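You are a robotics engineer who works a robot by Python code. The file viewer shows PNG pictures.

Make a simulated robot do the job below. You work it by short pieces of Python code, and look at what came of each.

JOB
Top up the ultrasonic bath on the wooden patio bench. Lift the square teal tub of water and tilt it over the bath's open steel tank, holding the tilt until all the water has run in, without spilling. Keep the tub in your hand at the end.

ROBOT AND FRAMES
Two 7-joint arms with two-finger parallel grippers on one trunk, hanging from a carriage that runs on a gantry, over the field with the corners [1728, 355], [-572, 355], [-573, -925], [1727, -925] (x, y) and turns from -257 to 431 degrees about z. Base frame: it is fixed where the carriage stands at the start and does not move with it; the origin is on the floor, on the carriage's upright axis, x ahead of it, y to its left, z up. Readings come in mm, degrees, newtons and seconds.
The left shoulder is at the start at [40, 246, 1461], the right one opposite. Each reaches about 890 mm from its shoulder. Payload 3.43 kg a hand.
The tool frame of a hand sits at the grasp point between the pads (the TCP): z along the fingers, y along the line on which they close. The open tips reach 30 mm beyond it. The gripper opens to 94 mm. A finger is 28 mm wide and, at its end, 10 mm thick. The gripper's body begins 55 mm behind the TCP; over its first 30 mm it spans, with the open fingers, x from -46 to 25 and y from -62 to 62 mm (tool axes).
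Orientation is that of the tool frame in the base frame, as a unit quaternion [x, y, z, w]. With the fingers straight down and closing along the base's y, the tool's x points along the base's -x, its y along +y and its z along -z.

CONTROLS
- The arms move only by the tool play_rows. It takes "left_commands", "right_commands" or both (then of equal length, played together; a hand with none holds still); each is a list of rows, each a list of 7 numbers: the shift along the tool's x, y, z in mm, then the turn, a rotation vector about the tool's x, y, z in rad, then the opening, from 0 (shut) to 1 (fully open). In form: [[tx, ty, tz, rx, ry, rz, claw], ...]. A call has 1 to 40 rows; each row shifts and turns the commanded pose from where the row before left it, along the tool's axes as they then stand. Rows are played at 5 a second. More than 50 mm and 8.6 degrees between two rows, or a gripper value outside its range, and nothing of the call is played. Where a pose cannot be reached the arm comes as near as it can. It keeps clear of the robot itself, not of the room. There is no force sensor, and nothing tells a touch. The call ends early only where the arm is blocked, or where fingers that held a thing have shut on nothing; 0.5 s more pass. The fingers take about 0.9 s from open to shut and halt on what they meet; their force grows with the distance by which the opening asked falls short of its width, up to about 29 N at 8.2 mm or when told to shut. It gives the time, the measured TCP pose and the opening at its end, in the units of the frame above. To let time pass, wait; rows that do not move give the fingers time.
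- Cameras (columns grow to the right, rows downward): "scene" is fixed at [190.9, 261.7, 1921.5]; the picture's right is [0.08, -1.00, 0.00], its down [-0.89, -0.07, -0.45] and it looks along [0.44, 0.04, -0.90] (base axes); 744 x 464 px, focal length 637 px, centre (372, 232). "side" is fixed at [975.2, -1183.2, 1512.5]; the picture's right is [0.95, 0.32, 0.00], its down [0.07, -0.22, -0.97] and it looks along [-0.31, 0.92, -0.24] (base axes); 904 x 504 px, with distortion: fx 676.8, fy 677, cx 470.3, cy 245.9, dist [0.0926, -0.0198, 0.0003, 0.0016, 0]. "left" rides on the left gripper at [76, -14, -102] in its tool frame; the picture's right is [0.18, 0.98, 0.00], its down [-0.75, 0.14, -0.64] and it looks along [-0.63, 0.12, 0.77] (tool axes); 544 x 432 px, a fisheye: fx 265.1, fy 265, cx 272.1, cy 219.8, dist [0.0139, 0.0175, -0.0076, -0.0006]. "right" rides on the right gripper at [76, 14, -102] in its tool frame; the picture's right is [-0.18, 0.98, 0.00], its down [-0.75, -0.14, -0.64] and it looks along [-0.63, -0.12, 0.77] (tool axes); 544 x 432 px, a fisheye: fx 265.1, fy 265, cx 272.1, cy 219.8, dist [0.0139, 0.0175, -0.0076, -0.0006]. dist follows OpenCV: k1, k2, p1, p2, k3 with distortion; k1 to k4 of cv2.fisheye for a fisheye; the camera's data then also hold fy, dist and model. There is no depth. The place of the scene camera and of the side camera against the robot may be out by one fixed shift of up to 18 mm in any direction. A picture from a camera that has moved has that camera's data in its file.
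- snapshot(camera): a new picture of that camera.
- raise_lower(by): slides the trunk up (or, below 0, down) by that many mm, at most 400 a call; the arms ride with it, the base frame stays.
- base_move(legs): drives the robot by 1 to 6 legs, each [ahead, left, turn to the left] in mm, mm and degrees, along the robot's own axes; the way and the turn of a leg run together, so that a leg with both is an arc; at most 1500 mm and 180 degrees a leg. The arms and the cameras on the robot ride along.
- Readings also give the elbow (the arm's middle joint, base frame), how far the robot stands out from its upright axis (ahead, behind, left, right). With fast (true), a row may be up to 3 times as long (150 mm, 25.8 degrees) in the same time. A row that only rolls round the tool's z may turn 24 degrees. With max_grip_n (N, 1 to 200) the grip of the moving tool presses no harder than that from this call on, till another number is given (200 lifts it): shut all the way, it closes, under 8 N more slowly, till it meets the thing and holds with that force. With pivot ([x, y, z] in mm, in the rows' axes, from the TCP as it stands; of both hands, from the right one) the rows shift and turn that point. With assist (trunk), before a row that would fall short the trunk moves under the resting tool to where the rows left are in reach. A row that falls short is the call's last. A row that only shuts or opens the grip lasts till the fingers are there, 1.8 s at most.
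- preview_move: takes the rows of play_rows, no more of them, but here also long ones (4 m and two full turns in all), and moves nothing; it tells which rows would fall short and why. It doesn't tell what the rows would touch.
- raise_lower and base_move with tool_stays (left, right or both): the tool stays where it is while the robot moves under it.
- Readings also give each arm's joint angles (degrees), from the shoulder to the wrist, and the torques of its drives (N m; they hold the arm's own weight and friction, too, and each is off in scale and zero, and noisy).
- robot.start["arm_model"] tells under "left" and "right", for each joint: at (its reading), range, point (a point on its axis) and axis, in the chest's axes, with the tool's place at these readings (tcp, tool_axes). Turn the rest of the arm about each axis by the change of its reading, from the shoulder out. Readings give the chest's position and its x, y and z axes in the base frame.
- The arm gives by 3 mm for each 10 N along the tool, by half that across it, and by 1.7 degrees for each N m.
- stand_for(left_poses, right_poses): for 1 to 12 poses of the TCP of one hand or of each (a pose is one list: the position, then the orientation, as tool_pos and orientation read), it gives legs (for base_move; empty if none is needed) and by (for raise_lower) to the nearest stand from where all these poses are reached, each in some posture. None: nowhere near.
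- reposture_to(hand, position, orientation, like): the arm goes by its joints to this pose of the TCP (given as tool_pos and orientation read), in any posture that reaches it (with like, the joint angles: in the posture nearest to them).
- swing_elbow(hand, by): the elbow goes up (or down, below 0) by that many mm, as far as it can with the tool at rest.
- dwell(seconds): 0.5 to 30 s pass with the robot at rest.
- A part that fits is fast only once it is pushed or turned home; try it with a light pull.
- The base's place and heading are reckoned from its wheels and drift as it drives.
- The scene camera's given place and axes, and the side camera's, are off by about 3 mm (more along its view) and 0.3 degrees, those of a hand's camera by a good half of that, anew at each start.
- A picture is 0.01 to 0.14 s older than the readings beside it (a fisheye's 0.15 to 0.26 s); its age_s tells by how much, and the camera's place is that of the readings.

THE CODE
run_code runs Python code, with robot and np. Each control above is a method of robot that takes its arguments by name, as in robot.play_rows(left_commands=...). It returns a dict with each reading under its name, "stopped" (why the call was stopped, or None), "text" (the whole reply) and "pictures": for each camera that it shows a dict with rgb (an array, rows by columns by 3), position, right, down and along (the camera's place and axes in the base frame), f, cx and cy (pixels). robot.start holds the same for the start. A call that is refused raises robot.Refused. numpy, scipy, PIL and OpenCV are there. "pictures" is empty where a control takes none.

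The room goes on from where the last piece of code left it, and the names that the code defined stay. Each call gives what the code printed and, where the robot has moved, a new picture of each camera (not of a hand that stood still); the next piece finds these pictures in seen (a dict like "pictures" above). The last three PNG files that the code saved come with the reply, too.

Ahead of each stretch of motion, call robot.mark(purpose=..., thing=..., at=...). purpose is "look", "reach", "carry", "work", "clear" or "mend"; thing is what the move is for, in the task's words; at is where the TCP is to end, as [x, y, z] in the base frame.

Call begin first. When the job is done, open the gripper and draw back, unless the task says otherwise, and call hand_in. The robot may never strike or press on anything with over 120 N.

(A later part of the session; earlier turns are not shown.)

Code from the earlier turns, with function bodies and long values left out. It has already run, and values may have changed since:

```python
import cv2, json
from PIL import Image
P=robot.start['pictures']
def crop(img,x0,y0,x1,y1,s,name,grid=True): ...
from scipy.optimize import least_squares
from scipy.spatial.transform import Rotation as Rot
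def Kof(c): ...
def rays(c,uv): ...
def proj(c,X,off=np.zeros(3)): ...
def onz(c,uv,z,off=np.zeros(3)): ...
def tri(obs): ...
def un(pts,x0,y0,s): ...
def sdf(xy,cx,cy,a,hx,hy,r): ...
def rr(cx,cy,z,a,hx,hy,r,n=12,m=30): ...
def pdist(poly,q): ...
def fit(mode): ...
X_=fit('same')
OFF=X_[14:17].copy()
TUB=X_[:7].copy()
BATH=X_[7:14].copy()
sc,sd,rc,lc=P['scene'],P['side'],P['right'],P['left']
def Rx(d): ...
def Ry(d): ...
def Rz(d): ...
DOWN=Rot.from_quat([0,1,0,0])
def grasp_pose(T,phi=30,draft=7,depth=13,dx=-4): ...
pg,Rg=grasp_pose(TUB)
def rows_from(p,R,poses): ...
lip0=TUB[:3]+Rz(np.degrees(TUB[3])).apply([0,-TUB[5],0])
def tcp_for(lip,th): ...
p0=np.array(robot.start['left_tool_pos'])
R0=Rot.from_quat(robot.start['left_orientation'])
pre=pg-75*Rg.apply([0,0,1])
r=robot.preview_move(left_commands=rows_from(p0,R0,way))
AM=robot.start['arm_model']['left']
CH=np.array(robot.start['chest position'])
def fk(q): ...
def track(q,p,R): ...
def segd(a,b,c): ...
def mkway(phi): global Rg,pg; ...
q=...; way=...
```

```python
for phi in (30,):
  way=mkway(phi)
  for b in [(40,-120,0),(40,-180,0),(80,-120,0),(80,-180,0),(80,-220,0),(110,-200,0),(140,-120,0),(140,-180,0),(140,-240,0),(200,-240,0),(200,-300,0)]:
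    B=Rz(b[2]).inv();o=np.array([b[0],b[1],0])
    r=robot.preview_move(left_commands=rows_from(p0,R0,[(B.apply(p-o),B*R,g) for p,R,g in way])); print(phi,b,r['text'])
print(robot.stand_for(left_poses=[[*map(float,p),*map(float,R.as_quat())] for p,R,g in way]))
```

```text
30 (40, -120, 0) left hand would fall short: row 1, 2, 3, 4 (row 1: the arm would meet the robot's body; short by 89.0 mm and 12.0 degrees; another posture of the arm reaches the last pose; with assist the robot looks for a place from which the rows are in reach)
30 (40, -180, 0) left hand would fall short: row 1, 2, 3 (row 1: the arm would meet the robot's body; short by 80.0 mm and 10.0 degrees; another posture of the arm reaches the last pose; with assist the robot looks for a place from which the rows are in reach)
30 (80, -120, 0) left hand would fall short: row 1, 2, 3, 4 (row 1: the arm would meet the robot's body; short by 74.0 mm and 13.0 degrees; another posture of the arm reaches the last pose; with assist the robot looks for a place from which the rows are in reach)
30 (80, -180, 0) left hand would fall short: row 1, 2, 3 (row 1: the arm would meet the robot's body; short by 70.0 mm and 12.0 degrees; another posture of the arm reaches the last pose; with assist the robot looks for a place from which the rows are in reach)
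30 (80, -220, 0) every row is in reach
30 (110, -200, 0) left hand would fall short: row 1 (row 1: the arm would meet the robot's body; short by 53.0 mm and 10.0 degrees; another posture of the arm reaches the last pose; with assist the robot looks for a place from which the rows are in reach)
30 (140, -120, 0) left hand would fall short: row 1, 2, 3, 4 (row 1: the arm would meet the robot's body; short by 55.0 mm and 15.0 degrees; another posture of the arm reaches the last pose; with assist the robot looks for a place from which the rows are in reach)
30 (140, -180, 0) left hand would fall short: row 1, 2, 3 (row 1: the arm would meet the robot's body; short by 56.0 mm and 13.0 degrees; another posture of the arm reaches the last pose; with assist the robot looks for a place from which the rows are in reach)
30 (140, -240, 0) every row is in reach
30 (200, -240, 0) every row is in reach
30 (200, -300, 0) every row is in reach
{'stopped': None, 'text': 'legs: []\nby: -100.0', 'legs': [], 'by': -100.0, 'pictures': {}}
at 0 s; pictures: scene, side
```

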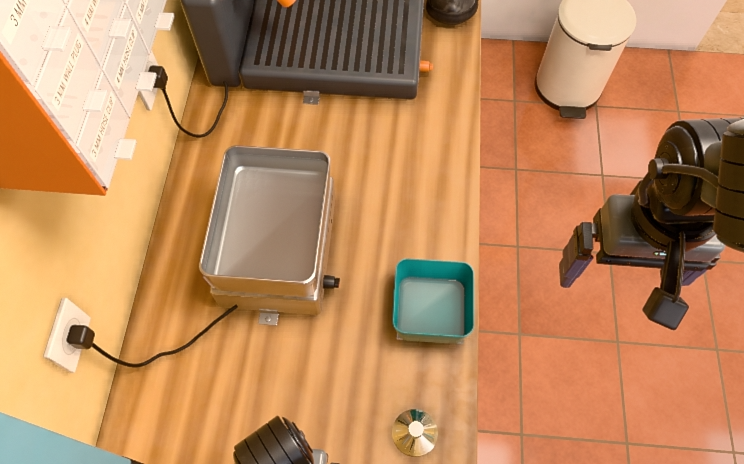

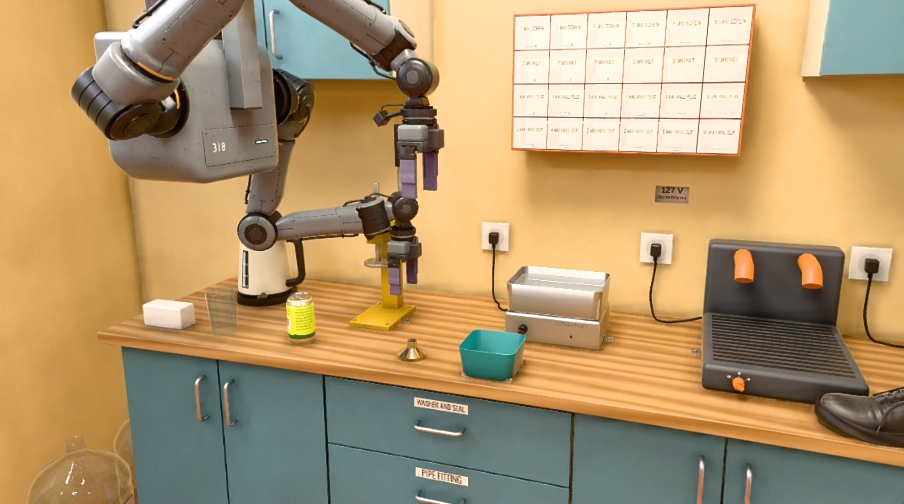

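```python
way=mkway(30); way.append((*tcp_for((650,478,1045),125),.45))
for b in [(170,-270,0),(190,-270,0)]:
    B=Rz(b[2]).inv();o=np.array([b[0],b[1],0]);q=AM['at']
    r=robot.preview_move(left_commands=rows_from(p0,R0,[(B.apply(p-o),B*R,g) for p,R,g in way])); print(b,r['text'])
    for p,R,g in way:
        q=track(q,p-o,R);c,S,pts,ax=fk(q);pts=pts+o;print(p.round(0),q.round(0),'elbow',pts[3].round(0),'j5',pts[4].round(0),'wrist',pts[5].round(0))
print('box handle',tri([(sc,(126,149),OFF),(sd,(530,144),OFF)]))
```

```text
(170, -270, 0) every row is in reach
[522. 269. 978.] [ 28. -12.  79. 100.  24. -93. -99.] elbow [ 372.  -65. 1163.] j5 [ 440.  211. 1153.] wrist [ 427.  287. 1141.]
[560. 261. 913.] [  33.  -11.   85.   86.   21.  -81. -102.] elbow [ 398.  -57. 1178.] j5 [ 473.  207. 1105.] wrist [ 464.  280. 1077.]
[ 560.  261. 1013.] [ 25. -11.  68. 101.  28. -95. -92.] elbow [ 366.  -61. 1159.] j5 [ 472.  202. 1182.] wrist [ 464.  280. 1177.]
[ 584.  357. 1092.] [  30.    7.   63.   91.   27. -104.  -86.] elbow [ 387.   44. 1177.] j5 [ 495.  298. 1246.] wrist [ 489.  376. 1255.]
[ 634.  525. 1127.] [ 43.  27.  63.  59.  19. -79. -90.] elbow [ 417.  155. 1258.] j5 [ 533.  414. 1285.] wrist [ 539.  492. 1288.]
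[ 644.  577. 1153.] [ 40.  25.  62.  63.  11. -57. -94.] elbow [ 412.  143. 1243.] j5 [ 533.  399. 1272.] wrist [ 549.  475. 1281.]
[ 644.  553. 1159.] [ 33.  16.  61.  74.   9. -45. -96.] elbow [ 398.   96. 1203.] j5 [ 527.  347. 1242.] wrist [ 549.  421. 1256.]
[ 644.  513. 1165.] [ 25.   8.  57.  83.   8. -26. -99.] elbow [ 366.   46. 1166.] j5 [ 519.  284. 1198.] wrist [ 549.  355. 1212.]
[ 644.  480. 1168.] [  19.    4.   53.   85.    8.   -9. -103.] elbow [ 340.   21. 1148.] j5 [ 512.  247. 1163.] wrist [ 549.  316. 1172.]
[ 644.  447. 1164.] [  15.    2.   50.   82.    8.   10. -107.] elbow [ 317.    9. 1138.] j5 [ 507.  221. 1123.] wrist [ 549.  287. 1126.]
[ 644.  416. 1157.] [  12.    3.   46.   76.    8.   29. -111.] elbow [ 302.   13. 1134.] j5 [ 502.  209. 1085.] wrist [ 549.  271. 1078.]
(190, -270, 0) every row is in reach
[522. 269. 978.] [  27.  -12.   80.  102.   26.  -95. -102.] elbow [ 388.  -66. 1161.] j5 [ 445.  212. 1153.] wrist [ 427.  287. 1141.]
[560. 261. 913.] [  33.  -11.   87.   88.   23.  -82. -105.] elbow [ 416.  -60. 1177.] j5 [ 478.  208. 1105.] wrist [ 464.  280. 1077.]
[ 560.  261. 1013.] [ 24. -12.  70. 104.  29. -97. -95.] elbow [ 380.  -64. 1156.] j5 [ 476.  203. 1181.] wrist [ 464.  280. 1177.]
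[ 584.  357. 1092.] [  28.    7.   64.   94.   28. -106.  -88.] elbow [ 398.   43. 1171.] j5 [ 499.  299. 1245.] wrist [ 489.  376. 1255.]
[ 634.  525. 1127.] [ 41.  26.  65.  63.  20. -82. -92.] elbow [ 432.  152. 1250.] j5 [ 537.  414. 1284.] wrist [ 539.  492. 1288.]
[ 644.  577. 1153.] [ 39.  23.  65.  66.  12. -59. -98.] elbow [ 431.  136. 1237.] j5 [ 537.  398. 1272.] wrist [ 549.  475. 1281.]
[ 644.  553. 1159.] [  34.   14.   65.   78.    8.  -47. -100.] elbow [ 420.   87. 1200.] j5 [ 531.  346. 1242.] wrist [ 549.  421. 1256.]
[ 644.  513. 1165.] [  26.    5.   62.   86.    4.  -27. -102.] elbow [ 389.   33. 1165.] j5 [ 521.  284. 1197.] wrist [ 549.  355. 1212.]
[ 644.  480. 1168.] [  20.    1.   59.   88.    3.  -10. -106.] elbow [ 363.    5. 1148.] j5 [ 513.  247. 1161.] wrist [ 549.  316. 1172.]
[ 644.  447. 1164.] [  16.   -2.   56.   85.    2.    9. -110.] elbow [ 339.   -8. 1138.] j5 [ 506.  221. 1122.] wrist [ 549.  287. 1126.]
[ 644.  416. 1157.] [  12.   -1.   52.   79.    0.   29. -115.] elbow [ 319.   -4. 1132.] j5 [ 500.  210. 1083.] wrist [ 549.  271. 1078.]
box handle (array([ 550.5,  562.8, 1333.8]), [2.8, 2.8])
at 0 s; pictures: scene, side
```

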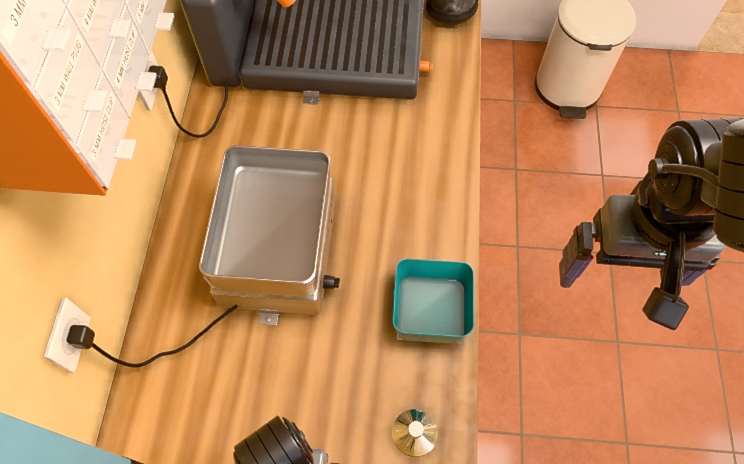

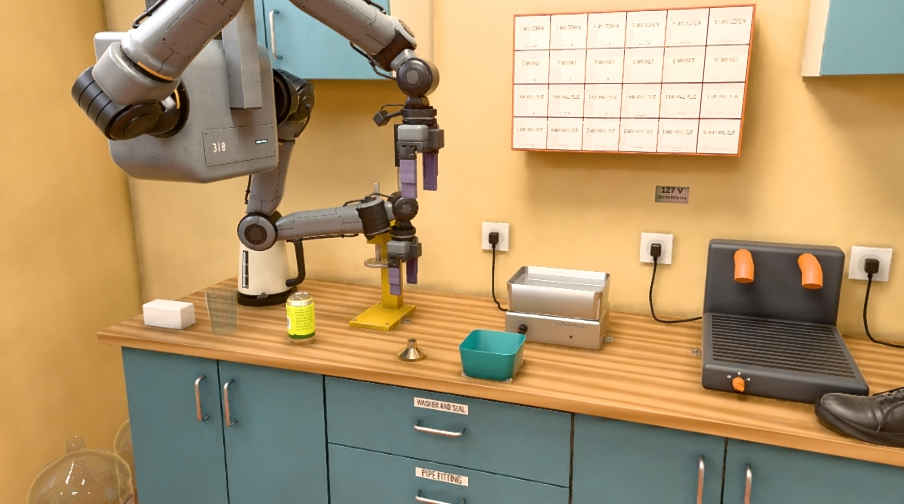

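```python
robot.mark(purpose="reach",thing="square teal tub of water",at=[float(v) for v in pg.round(0)])
r=robot.base_move(legs=[[165,-265,0]]); print(r['text'])
```

```text
clock: 2.4
left_tool_pos: [436.6, 109.2, 1000.5]
left_orientation: [0.003, 1.0, -0.001, 0.001]
left_gripper_width: 94.3
left_joint angles: [-22.5, -1.2, 18.2, 124.9, 24.2, -104.4, -40.8]
left_joint torques: [2.59, 1.62, 0.8, 7.89, 0.04, 0.04, 0.05]
left_elbow: [104.3, -16.3, 1139.3]
right_tool_pos: [628.6, -237.0, 1315.3]
right_orientation: [0.003, 1.0, 0.0, 0.0]
right_gripper_width: 94.1
right_joint angles: [133.5, -2.6, -125.0, 93.8, -49.9, 41.1, -172.5]
right_joint torques: [14.14, 4.95, 5.64, -4.09, 0.05, -0.17, 0.07]
right_elbow: [461.7, -471.6, 1679.7]
trunk travel left (down, up): [-614.0, 167.0]
robot x, y, heading: [166.2, -265.8, -0.4]
stands out: [509.0, 132.0, 441.0, 313.0]
chest position: [167.8, -267.9, 1460.8]
chest axes: [[1.0, -0.0063, 0.0], [0.0063, 1.0, -0.0001], [0.0, 0.0001, 1.0]]
at 2 s; pictures: scene, right, left, side
```

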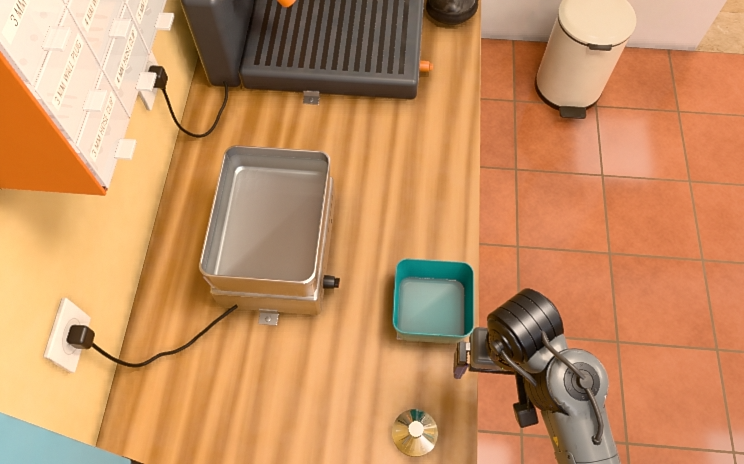

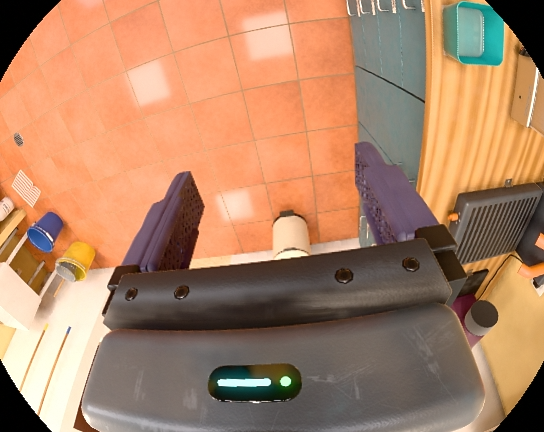

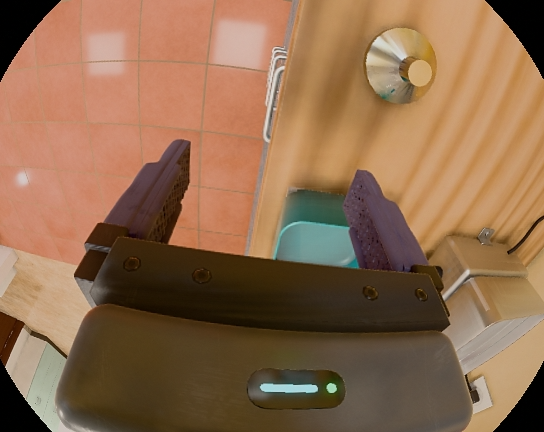

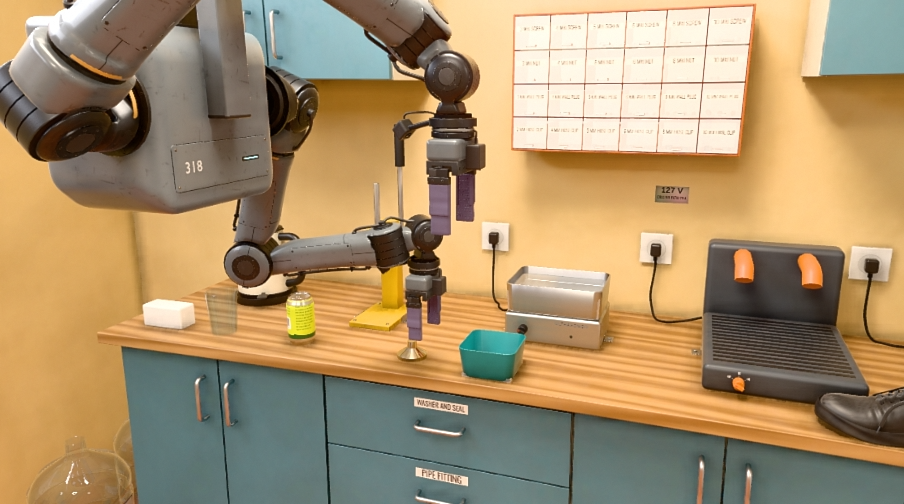

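```python
from scipy.spatial.transform import Slerp
S1=dict(seen)
def pose(r): return np.array(r['left_tool_pos']),Rot.from_quat(r['left_orientation'])
def ease(n): 
    t=np.arange(1,n+1)/n; return t*t*(3-2*t)
def line(p,R,g,q,S,h,n):
    sl=Slerp([0,1],Rot.concatenate([R,S])); return [(p+(q-p)*s,sl(s),g+(h-g)*s) for s in ease(n)]
p,R=pose(r)
pg,Rg=grasp_pose(TUB); pre=pg-80*Rg.apply([0,0,1])
rows=rows_from(p,R,line(p,R,1,pre,Rg,.42,9))
pv=robot.preview_move(left_commands=rows+rows_from(pre,Rg,way[1:])); print(pv['text'])
if pv['text'].startswith('every'):
    r=robot.play_rows(left_commands=rows); print(r['text']); print(pre,Rg.as_quat())
```

```text
every row is in reach
clock: 5.6
left_tool_pos: [518.7, 271.2, 981.2]
left_orientation: [-0.023, 0.965, -0.055, 0.257]
left_gripper_width: 41.3
left_joint angles: [26.1, -10.2, 74.8, 99.0, 38.6, -94.0, -109.3]
left_joint torques: [10.05, 5.75, -5.52, 6.86, -0.51, -0.36, 0.01]
left_elbow: [365.3, -55.4, 1162.0]
right_tool_pos: [628.9, -237.3, 1315.3]
right_orientation: [0.003, 1.0, 0.0, 0.0]
right_gripper_width: 94.1
right_joint angles: [133.5, -2.6, -125.0, 93.8, -49.9, 41.1, -172.5]
right_joint torques: [13.72, 4.9, 6.04, -4.04, 0.08, -0.13, 0.14]
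right_elbow: [463.6, -474.1, 1680.0]
left joints allow a turn about the tool's z of: [150.0, -310.0]
trunk travel left (down, up): [-614.0, 167.0]
robot x, y, heading: [166.5, -266.2, -0.4]
stands out: [509.0, 94.0, 614.0, 313.0]
chest position: [168.0, -268.1, 1460.9]
chest axes: [[1.0, -0.0062, 0.0], [0.0062, 1.0, 0.0001], [0.0, -0.0001, 1.0]]
[519.44  269.265 982.262] [-0.023  0.964 -0.057  0.259]
at 6 s; pictures: scene, left, side
```

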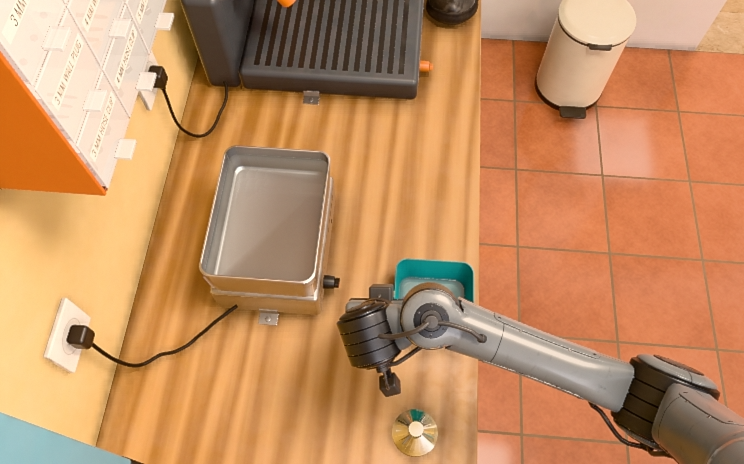

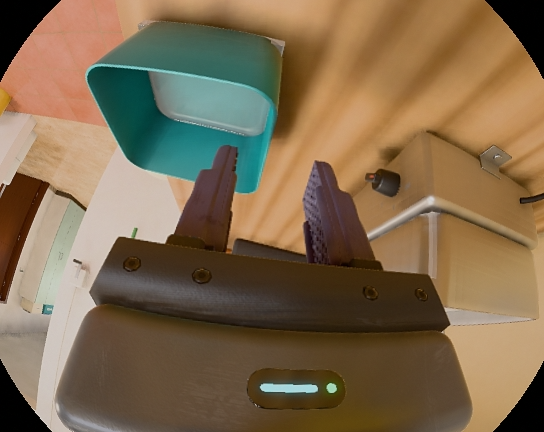

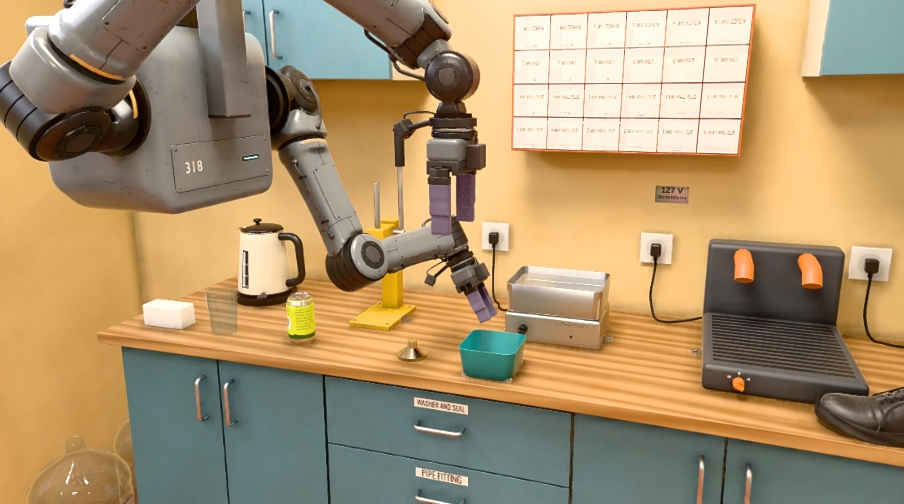

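```python
S2=dict(seen)
def overlay(c,curves,x0,y0,x1,y1,s,name,off=np.zeros(3)):
    im=np.ascontiguousarray(cv2.resize(c['rgb'][y0:y1,x0:x1],None,fx=s,fy=s,interpolation=cv2.INTER_CUBIC))
    for X,col in curves:
        for u in (proj(c,X,off)-[x0-.5,y0-.5])*s:
            if np.all(np.abs(u)<1e4): cv2.circle(im,(int(u[0]),int(u[1])),1,col,-1)
    Image.fromarray(im).save(name)
T=TUB
overlay(S2['left'],[(rr(*T),(255,0,0)),(rr(T[0],T[1],857,T[3],56,56,1),(255,255,0)),(rr(T[0],T[1],871,T[3],56.3,56.3,15),(0,0,255)),([pg],(255,0,255))],70,5,350,215,4,'a.png')
overlay(S2['left'],[(rr(*BATH),(255,0,0)),([[525.4,476.2,858.5],[588.2,357.4,897.3]],(0,0,255))],330,110,544,350,4,'b.png')
```

```text
at 6 s; pictures: a.png, b.png
```

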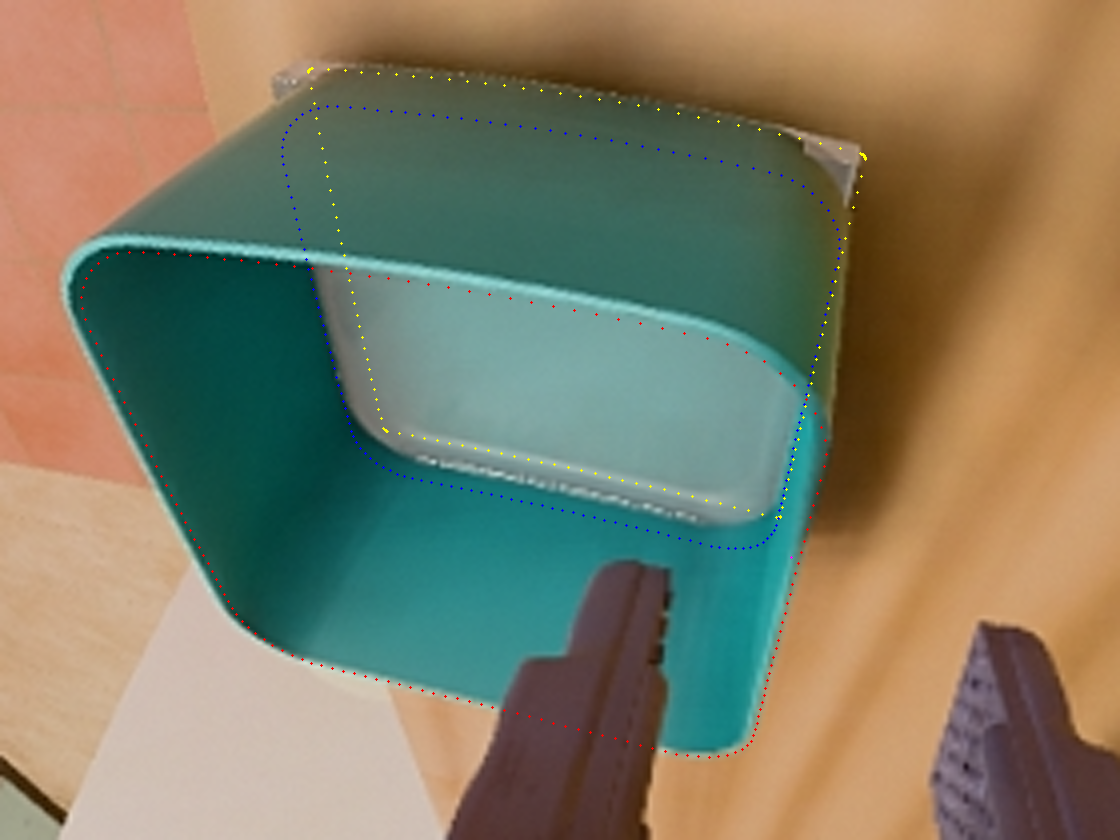

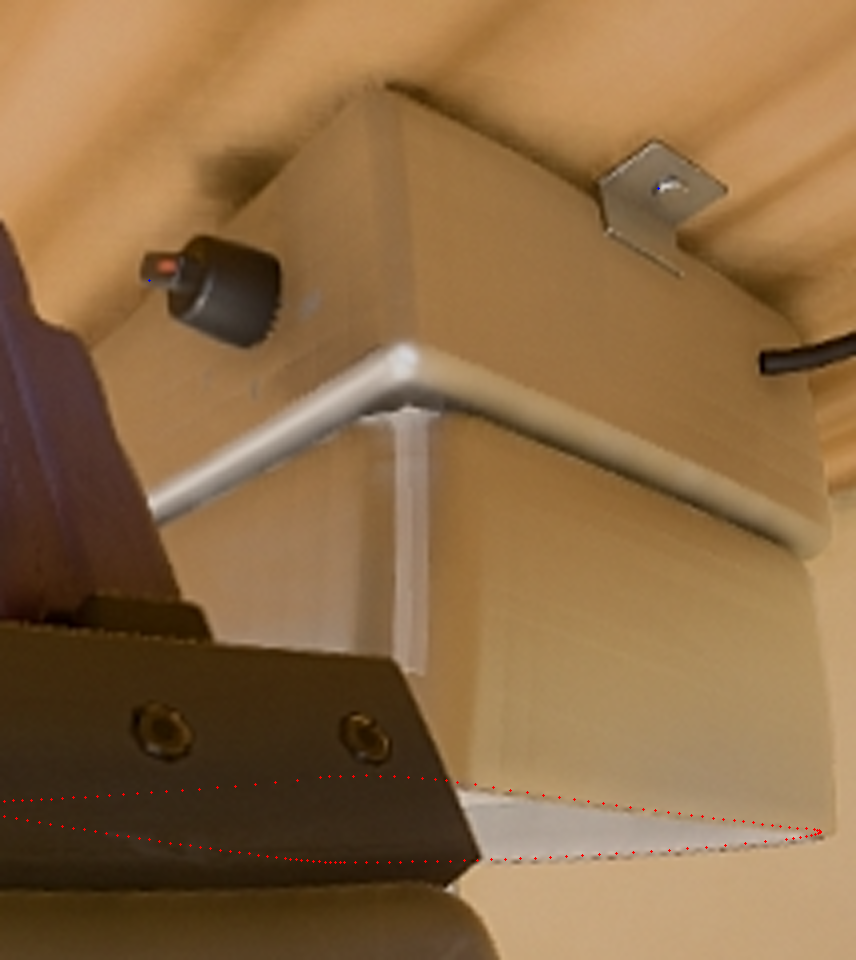

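```python
obsL=un([(130,240),(300,254),(500,281),(700,322),(780,361),(825,440),(800,550),(770,660),(748,735),(700,752),(450,697),(310,665),(240,622),(150,470),(72,315),(72,266)],70,5,4)
def f(x):
    return np.r_[pdist(proj(S2['left'],rr(x[0],x[1],x[2],x[3],x[4],x[4],x[5])),obsL),(x[4]-64.7)*3]
s=least_squares(f,[*TUB[:4],64.7,19.4],x_scale=[1,1,1,.01,1,1]);print(s.x,s.fun.round(1))
T2=np.array([*s.x[:5],s.x[4],s.x[5]])
for z in (862,866,870): print(z,onz(S2['left'],un([(560,495),(330,340),(793,440)],70,5,4),z).round(1).tolist())
for z in (855,857): print(z,onz(S2['left'],un([(305,60),(862,147)],70,5,4),z).round(1).tolist())
print(grasp_pose(T2,depth=15)[0])
```

```text
[560.735 197.873 927.768   0.015  64.7    20.633] [-0.4 -0.1  0.2 -0.1  0.3  0.2  0.2 -0.2 -0.7 -0.4  0.4  1.  -0.3 -0.2  0.1  0.1  0. ]
862 [[626.4, 196.9, 862.0], [583.6, 136.9, 862.0], [583.6, 254.1, 862.0]]
866 [[621.1, 198.4, 866.0], [579.3, 139.8, 866.0], [579.3, 254.3, 866.0]]
870 [[615.8, 199.9, 870.0], [575.0, 142.7, 870.0], [575.1, 254.5, 870.0]]
855 [[508.4, 140.2, 855.0], [507.3, 252.6, 855.0]]
857 [[507.2, 141.6, 857.0], [506.1, 252.7, 857.0]]
[555.762 260.662 912.768]
at 6 s; pictures: none, as the robot has not moved
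```

```python
TUB=T2.copy(); TUB[0]=561.7
pg,Rg=grasp_pose(TUB,depth=15)
pm,Rm=pose(r); p=(pm+pre)/2
robot.mark(purpose="reach",thing="square teal tub of water",at=[float(v) for v in pg.round(0)])
rows=rows_from(p,Rg,line(p,Rg,.42,pg,Rg,.25,6))+[[0,0,0,0,0,0,0.]]
r=robot.play_rows(left_commands=rows); print(r['text']); print(pg)
```

```text
clock: 7.6
left_tool_pos: [555.7, 259.5, 911.1]
left_orientation: [-0.023, 0.964, -0.057, 0.258]
left_gripper_width: 7.0
left_joint angles: [35.6, -10.2, 87.0, 85.4, 31.7, -79.4, -113.3]
left_joint torques: [13.05, 4.23, -7.45, 6.27, -0.61, -0.29, 0.1]
left_elbow: [408.4, -54.3, 1187.8]
right_tool_pos: [628.9, -237.4, 1315.3]
right_orientation: [0.003, 1.0, 0.0, 0.0]
right_gripper_width: 94.1
right_joint angles: [133.5, -2.6, -125.0, 93.8, -49.9, 41.1, -172.5]
right_joint torques: [13.83, 5.0, 5.69, -4.09, 0.04, -0.14, 0.08]
right_elbow: [463.6, -474.1, 1680.0]
left joints allow a turn about the tool's z of: [250.0, -360.0]
trunk travel left (down, up): [-614.0, 167.0]
robot x, y, heading: [166.5, -266.2, -0.4]
stands out: [509.0, 94.0, 604.0, 313.0]
chest position: [168.0, -268.2, 1460.9]
chest axes: [[1.0, -0.0063, 0.0], [0.0063, 1.0, -0.0001], [0.0, 0.0001, 1.0]]
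[556.727 260.662 912.768]
at 8 s; pictures: scene, left, side
```

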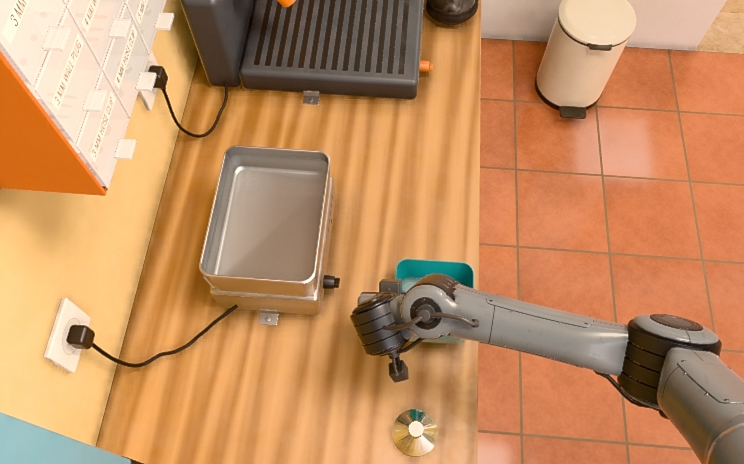

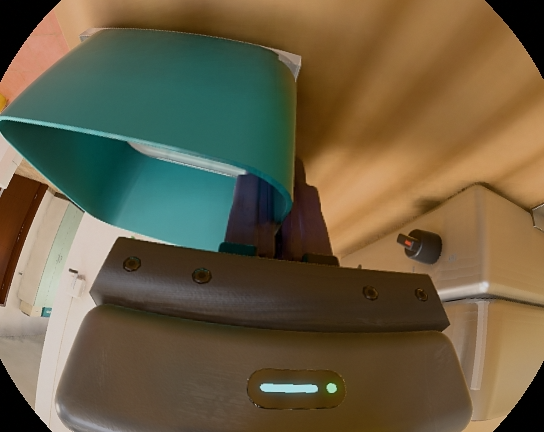

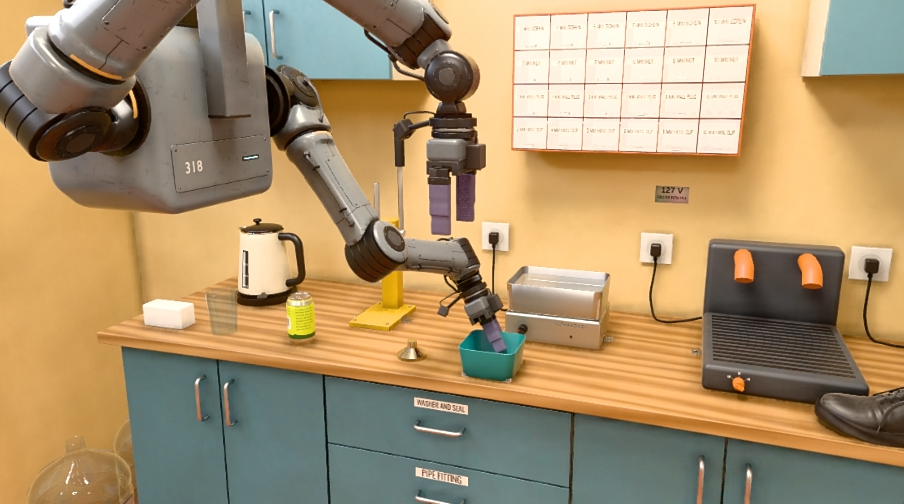

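```python
s=robot.snapshot(camera='left'); print(s['text']); S3=s['pictures']['left']
overlay(S3,[(rr(*TUB),(255,0,0))],0,10,380,290,3,'a.png')
im=(255*(S3['rgb']/255.)**.55).astype(np.uint8); crop(im,205,140,355,280,6,'b.png',False)
```

```text
taken
at 8 s; pictures: a.png, b.png
```

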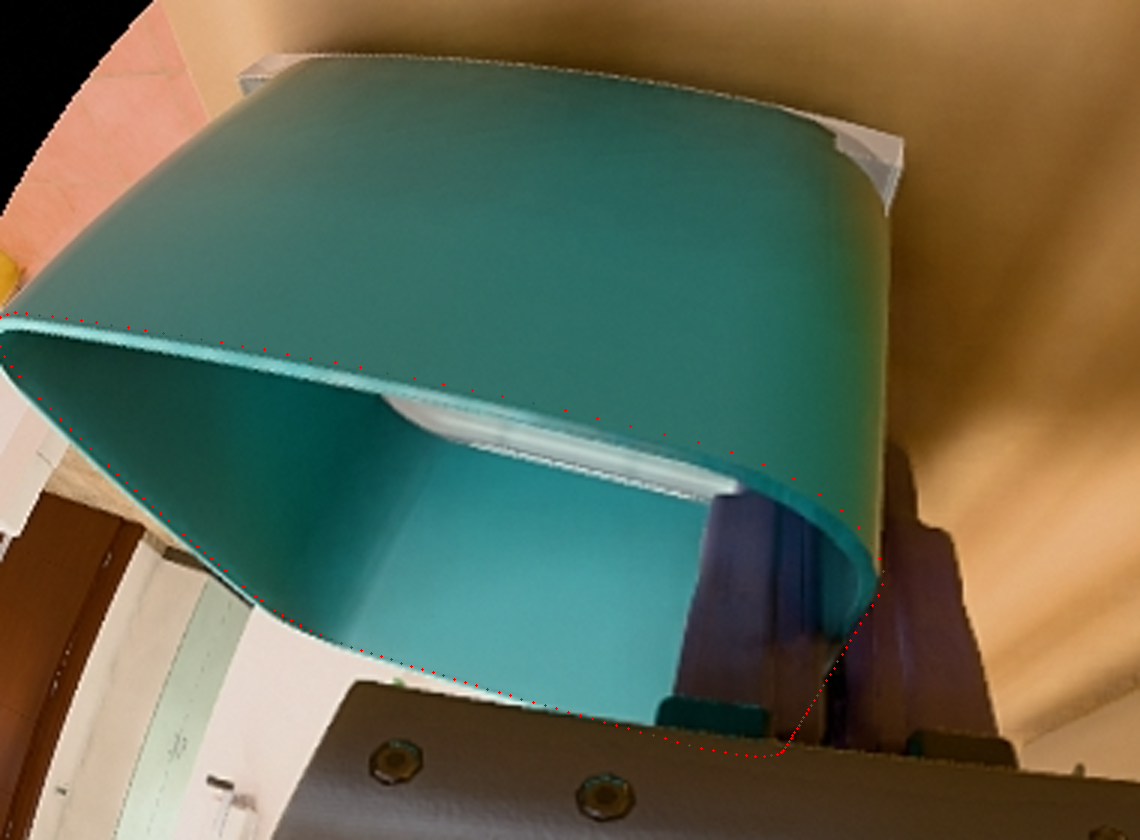

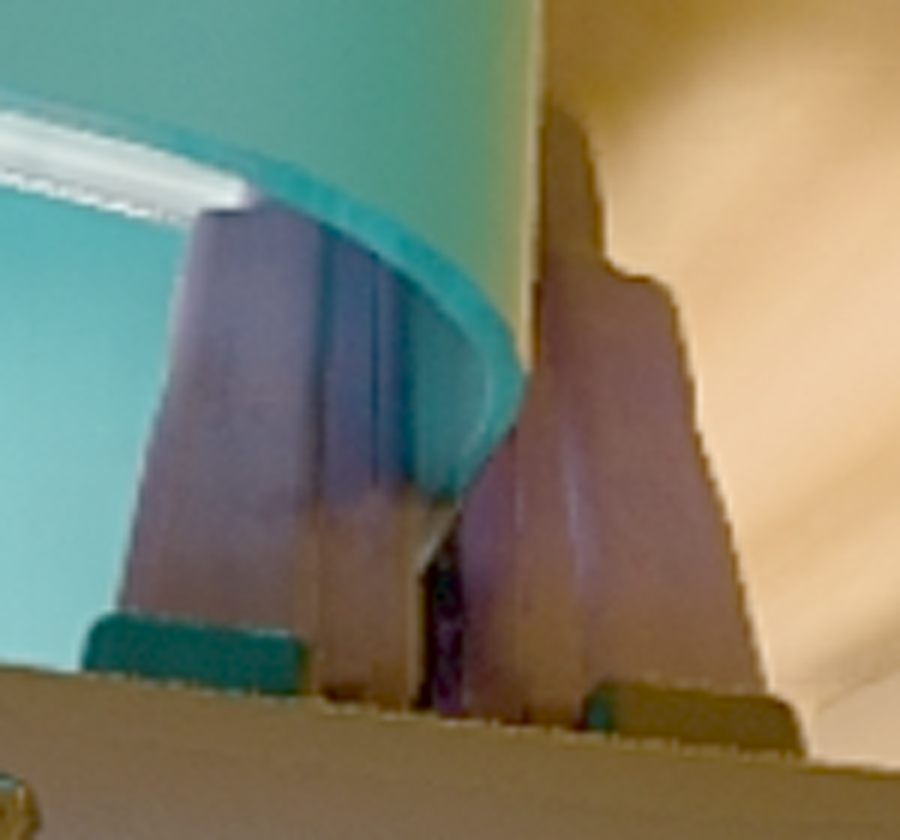

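```python
pgm,Rgm=pose(r)
lip0=TUB[:3]+Rz(np.degrees(TUB[3])).apply([0,-TUB[5],0])+[0.5,-.5,0]
pg=pgm.copy()
robot.mark(purpose="carry",thing="square teal tub of water",at=[float(v) for v in tcp_for((655,475,1075),42)[0].round(0)])
cur=(pg+[0,0,55],Rg)
r=robot.play_rows(left_commands=rows_from(pg,Rg,line(pg,Rg,0,*cur,0,5))); print(r['text'])
```

```text
clock: 9.0
left_tool_pos: [555.7, 259.7, 966.1]
left_orientation: [-0.023, 0.964, -0.056, 0.258]
left_gripper_width: 6.9
left_joint angles: [29.8, -11.3, 75.1, 94.2, 37.3, -88.1, -108.0]
left_joint torques: [12.8, 4.91, -6.24, 6.92, -0.66, -0.34, 0.09]
left_elbow: [384.0, -61.3, 1172.6]
right_tool_pos: [628.9, -237.5, 1315.3]
right_orientation: [0.003, 1.0, 0.0, 0.0]
right_gripper_width: 94.1
right_joint angles: [133.5, -2.6, -125.0, 93.8, -49.9, 41.1, -172.5]
right_joint torques: [14.02, 5.23, 5.92, -4.22, 0.09, -0.13, 0.09]
right_elbow: [463.6, -474.1, 1680.0]
left joints allow a turn about the tool's z of: [260.0, -360.0]
trunk travel left (down, up): [-614.0, 167.0]
robot x, y, heading: [166.5, -266.2, -0.4]
stands out: [509.0, 94.0, 603.0, 313.0]
chest position: [168.0, -268.3, 1460.9]
chest axes: [[1.0, -0.0063, 0.0], [0.0063, 1.0, -0.0001], [0.0, 0.0001, 1.0]]
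at 9 s; pictures: scene, left, side
```

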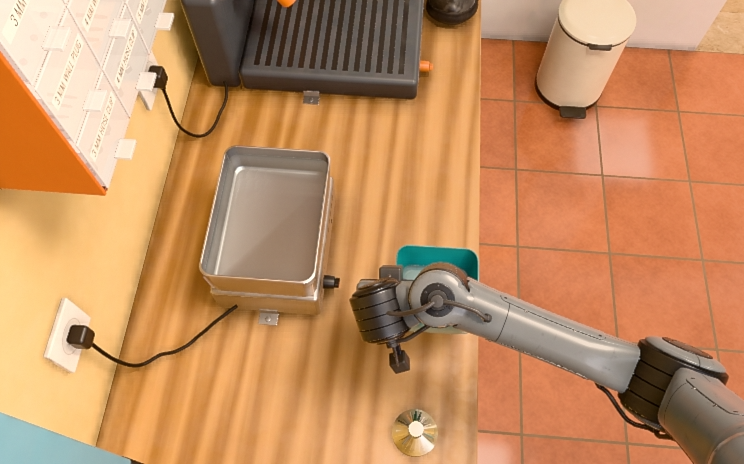

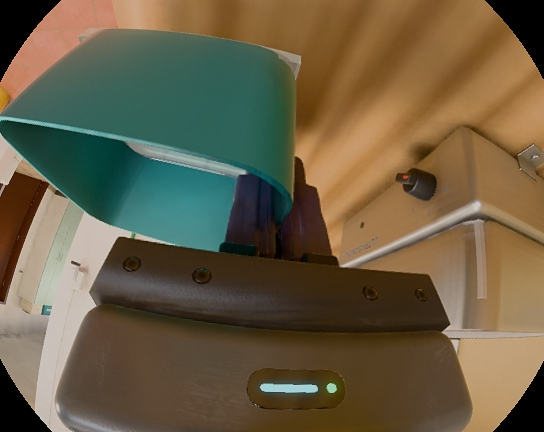

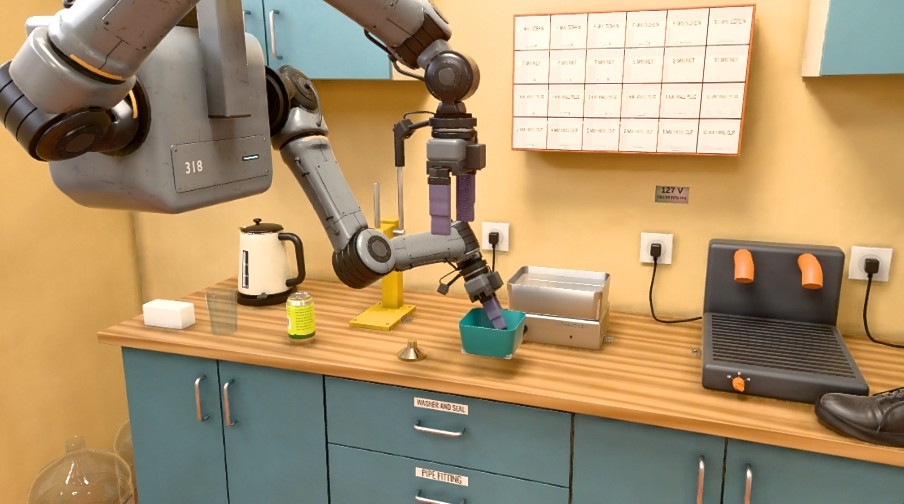

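```python
from scipy.interpolate import PchipInterpolator
S4=dict(seen)
def spline(W,n,ez=None):
    W=np.array(W,float);d=np.r_[0,np.cumsum(np.linalg.norm(np.diff(W*[1,1,1,3],axis=0),axis=1))]
    return PchipInterpolator(d/d[-1],W)(ease(n) if ez is None else ez)
def trap(n,k):
    v=np.minimum(1,np.minimum(np.arange(n)+.5,n-np.arange(n)-.5)/k);return np.cumsum(v)/v.sum()
carry=spline([[*(lip0+[0,0,55]),0],[574,165,1070,0],[600,255,1101,0],[632,360,1099,9],[650,428,1087,27],[656,470,1075,42]],24,trap(24,6))
pour=spline([[656,470,1075,42],[656,476,1060,55],[656,478,1045,70],[656,478,1036,85],[656,478,1034,98],[656,478,1034,112]],38,trap(38,3))
body=np.vstack([rr(TUB[0],TUB[1],z,TUB[3],h,h,rad) for z,h,rad in((928,65.5,20),(892,61,18),(856,56.5,2))])-lip0
q=r['left_joint angles'];o=np.array([168,-267.4,1.3])
for w in np.vstack([carry[1::2],pour[2::4],pour[-1:]]):
    p,R=tcp_for(w[:3],w[3]);X=Rx(w[3]).apply(body)+w[:3]
    dxy=np.maximum(sdf(X[:,:2],BATH[0],BATH[1],*BATH[3:]),0);cl=np.hypot(dxy,np.maximum(X[:,2]-1008,0)).min()
    wr=p-190*R.apply([0,0,1]);cam=p+R.apply([76,-14,-102]);q=track(q,p-o,R)
    print(w.round(0),'tank',round(cl),'wrist',wr.round(0),'to drawers',round(min(np.hypot(555-wr[1],1330-wr[2]),np.hypot(577-wr[1],1318-wr[2]))),'cam',cam.round(0),q.round(0))
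PS=lambda W:[(*tcp_for(w[:3],w[3]),0) for w in W]
print(robot.preview_move(left_commands=rows_from(*cur,PS(carry)+PS(pour[1::3])))['text'])
```

```text
[564. 134. 993.   0.] tank 122 wrist [ 461.  279. 1140.] to drawers 335 cam [ 439.  251. 1028.] [  29.  -11.   72.   96.   38.  -90. -107.]
[ 566.  139. 1022.    0.] tank 117 wrist [ 463.  285. 1169.] to drawers 315 cam [ 442.  257. 1057.] [  26.   -9.   66.   99.   40.  -94. -103.]
[ 571.  157. 1060.    0.] tank 105 wrist [ 468.  302. 1207.] to drawers 282 cam [ 447.  274. 1095.] [  23.   -5.   61.  100.   41. -100.  -97.]
[ 581.  189. 1085.    0.] tank 75 wrist [ 478.  335. 1232.] to drawers 241 cam [ 457.  307. 1120.] [  25.    2.   59.   96.   40. -103.  -95.]
[ 596.  241. 1100.    0.] tank 31 wrist [ 493.  387. 1247.] to drawers 188 cam [ 472.  358. 1135.] [  30.    9.   61.   87.   39. -102.  -95.]
[ 611.  290. 1101.    1.] tank 23 wrist [ 508.  432. 1251.] to drawers 147 cam [ 486.  406. 1138.] [ 36.  16.  63.  75.  36. -97. -97.]
[ 625.  338. 1100.    6.] tank 25 wrist [ 523.  467. 1261.] to drawers 112 cam [ 501.  451. 1147.] [ 41.  22.  64.  65.  32. -90. -97.]
[ 638.  380. 1097.   13.] tank 21 wrist [ 535.  489. 1272.] to drawers 87 cam [ 514.  487. 1157.] [ 44.  26.  64.  58.  29. -81. -98.]
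[ 648.  419. 1089.   24.] tank 19 wrist [ 545.  492. 1282.] to drawers 79 cam [ 524.  511. 1169.] [ 46.  27.  64.  57.  25. -71. -99.]
[ 653.  448. 1082.   34.] tank 19 wrist [ 551.  488. 1285.] to drawers 81 cam [ 529.  526. 1176.] [  46.   26.   64.   58.   21.  -63. -101.]
[ 656.  465. 1077.   40.] tank 19 wrist [ 553.  482. 1283.] to drawers 87 cam [ 531.  532. 1179.] [  45.   25.   64.   59.   19.  -58. -102.]
[ 656.  470. 1075.   42.] tank 19 wrist [ 553.  480. 1281.] to drawers 90 cam [ 532.  534. 1179.] [  45.   25.   64.   60.   18.  -57. -102.]
[ 656.  472. 1072.   45.] tank 18 wrist [ 553.  471. 1278.] to drawers 98 cam [ 532.  530. 1179.] [  44.   23.   64.   62.   17.  -55. -103.]
[ 656.  475. 1063.   52.] tank 17 wrist [ 553.  448. 1267.] to drawers 124 cam [ 532.  519. 1177.] [  41.   19.   65.   68.   14.  -49. -104.]
[ 656.  477. 1054.   60.] tank 17 wrist [ 553.  422. 1253.] to drawers 153 cam [ 532.  505. 1173.] [  38.   14.   65.   73.   11.  -43. -105.]
[ 656.  478. 1047.   68.] tank 19 wrist [ 553.  396. 1236.] to drawers 184 cam [ 532.  489. 1168.] [  35.   10.   64.   77.    9.  -36. -105.]
[ 656.  478. 1041.   76.] tank 23 wrist [ 553.  371. 1217.] to drawers 216 cam [ 532.  472. 1163.] [  32.    7.   63.   80.    6.  -28. -106.]
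[ 656.  478. 1036.   84.] tank 27 wrist [ 553.  347. 1196.] to drawers 248 cam [ 532.  455. 1156.] [  29.    4.   62.   82.    5.  -19. -107.]
[ 656.  478. 1034.   92.] tank 25 wrist [ 553.  325. 1174.] to drawers 278 cam [ 532.  438. 1150.] [  25.    2.   60.   82.    3.  -10. -109.]
[ 656.  478. 1034.  101.] tank 25 wrist [ 553.  307. 1150.] to drawers 307 cam [ 532.  422. 1143.] [  23.   -0.   58.   82.    2.    0. -110.]
[ 656.  478. 1034.  109.] tank 25 wrist [ 553.  292. 1124.] to drawers 334 cam [ 532.  407. 1134.] [  20.   -1.   57.   80.    1.   11. -113.]
[ 656.  478. 1034.  112.] tank 25 wrist [ 553.  288. 1114.] to drawers 344 cam [ 532.  402. 1130.] [  19.   -1.   56.   79.    1.   14. -114.]
every row is in reach
at 9 s; pictures: scene, side
```

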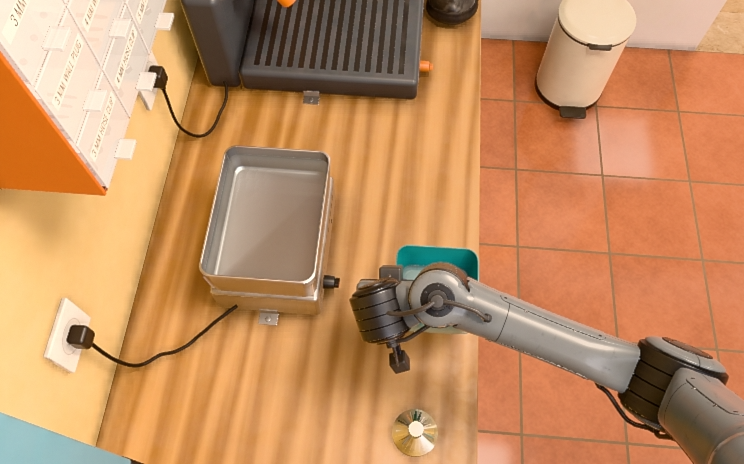

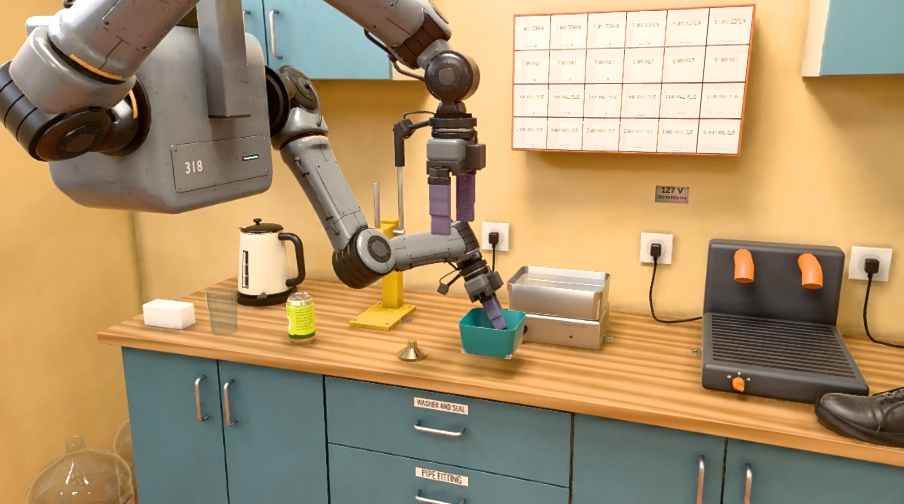

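```python
carry=spline([[*(lip0+[0,0,55]),0],[574,165,1070,0],[600,255,1102,0],[632,352,1100,9],[650,418,1088,27],[656,464,1076,42]],24,trap(24,6))
L=PS(carry)
robot.mark(purpose="carry",thing="square teal tub of water",at=[float(v) for v in L[-1][0].round(0)])
r=robot.play_rows(left_commands=rows_from(*cur,L)); print(r['text']); cur=L[-1][:2]; print(cur[0],cur[1].as_quat())
```

```text
clock: 14.3
left_tool_pos: [648.1, 570.7, 1150.2]
left_orientation: [0.074, 0.92, 0.294, 0.249]
left_gripper_width: 6.9
left_joint angles: [45.2, 23.7, 64.9, 61.4, 20.0, -56.8, -105.3]
left_joint torques: [16.2, 12.79, -6.12, 7.02, -1.03, 0.45, 0.14]
left_elbow: [431.4, 140.8, 1262.3]
right_tool_pos: [628.9, -237.3, 1315.4]
right_orientation: [0.003, 1.0, 0.0, 0.0]
right_gripper_width: 94.1
right_joint angles: [133.6, -2.6, -125.0, 93.8, -49.9, 41.2, -172.5]
right_joint torques: [13.95, 5.46, 5.78, -4.16, 0.09, -0.11, 0.07]
right_elbow: [463.6, -474.1, 1680.0]
left joints allow a turn about the tool's z of: [210.0, -360.0]
trunk travel left (down, up): [-614.0, 167.0]
robot x, y, heading: [166.5, -266.2, -0.4]
stands out: [509.0, 94.0, 872.0, 313.0]
chest position: [168.1, -268.2, 1460.3]
chest axes: [[1.0, -0.0062, 0.0], [0.0062, 1.0, 0.0], [0.0, 0.0, 1.0]]
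[ 648.498  569.398 1148.472] [0.071 0.92  0.292 0.25 ]
at 15 s; pictures: scene, left, side
```

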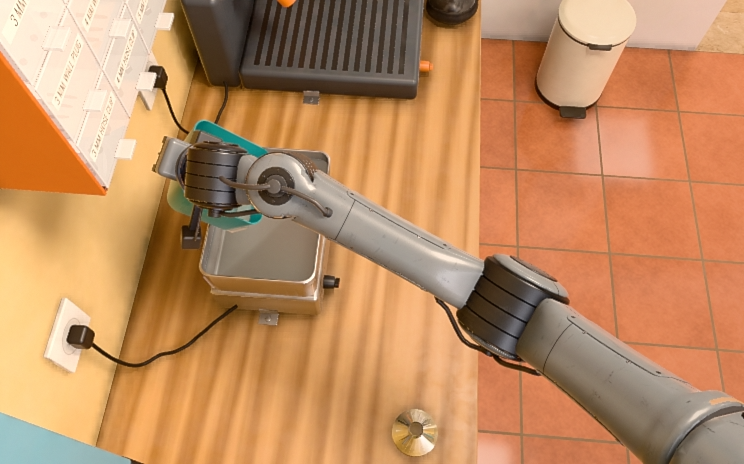

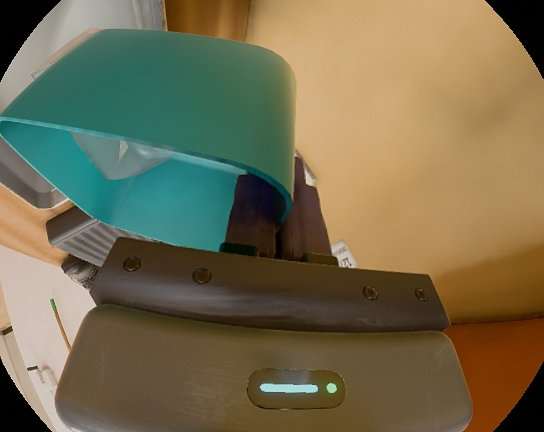

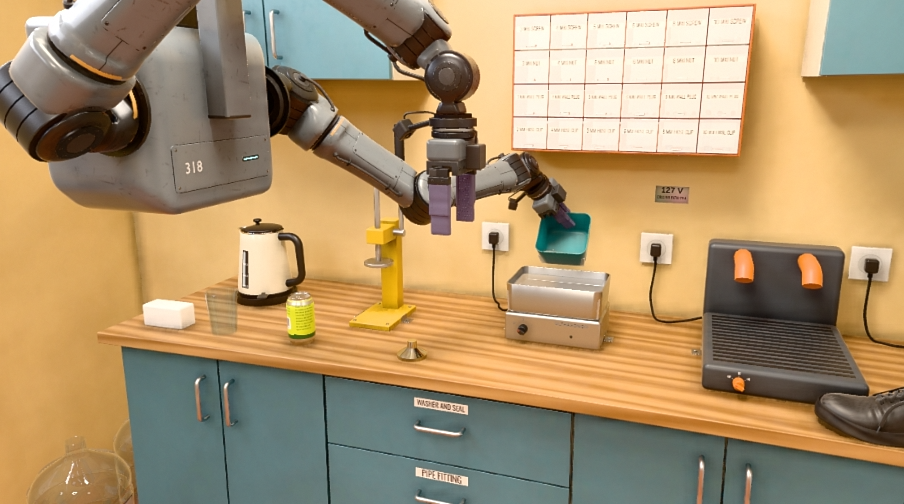

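```python
S5=dict(seen); w=carry[-1]
rim=Rx(w[3]).apply(rr(*TUB)-lip0)+w[:3]
foot=np.array([[x,476,1007] for x in range(596,718,4)])
for k,b,s,n in(('side',(490,190,630,330),7,'a.png'),('scene',(140,100,350,300),5,'b.png')):
    overlay(S5[k],[(rim,(255,0,0)),(rr(*BATH),(0,0,255)),(foot,(255,0,255))],*b,s,n,OFF)
```

```text
at 15 s; pictures: a.png, b.png
```

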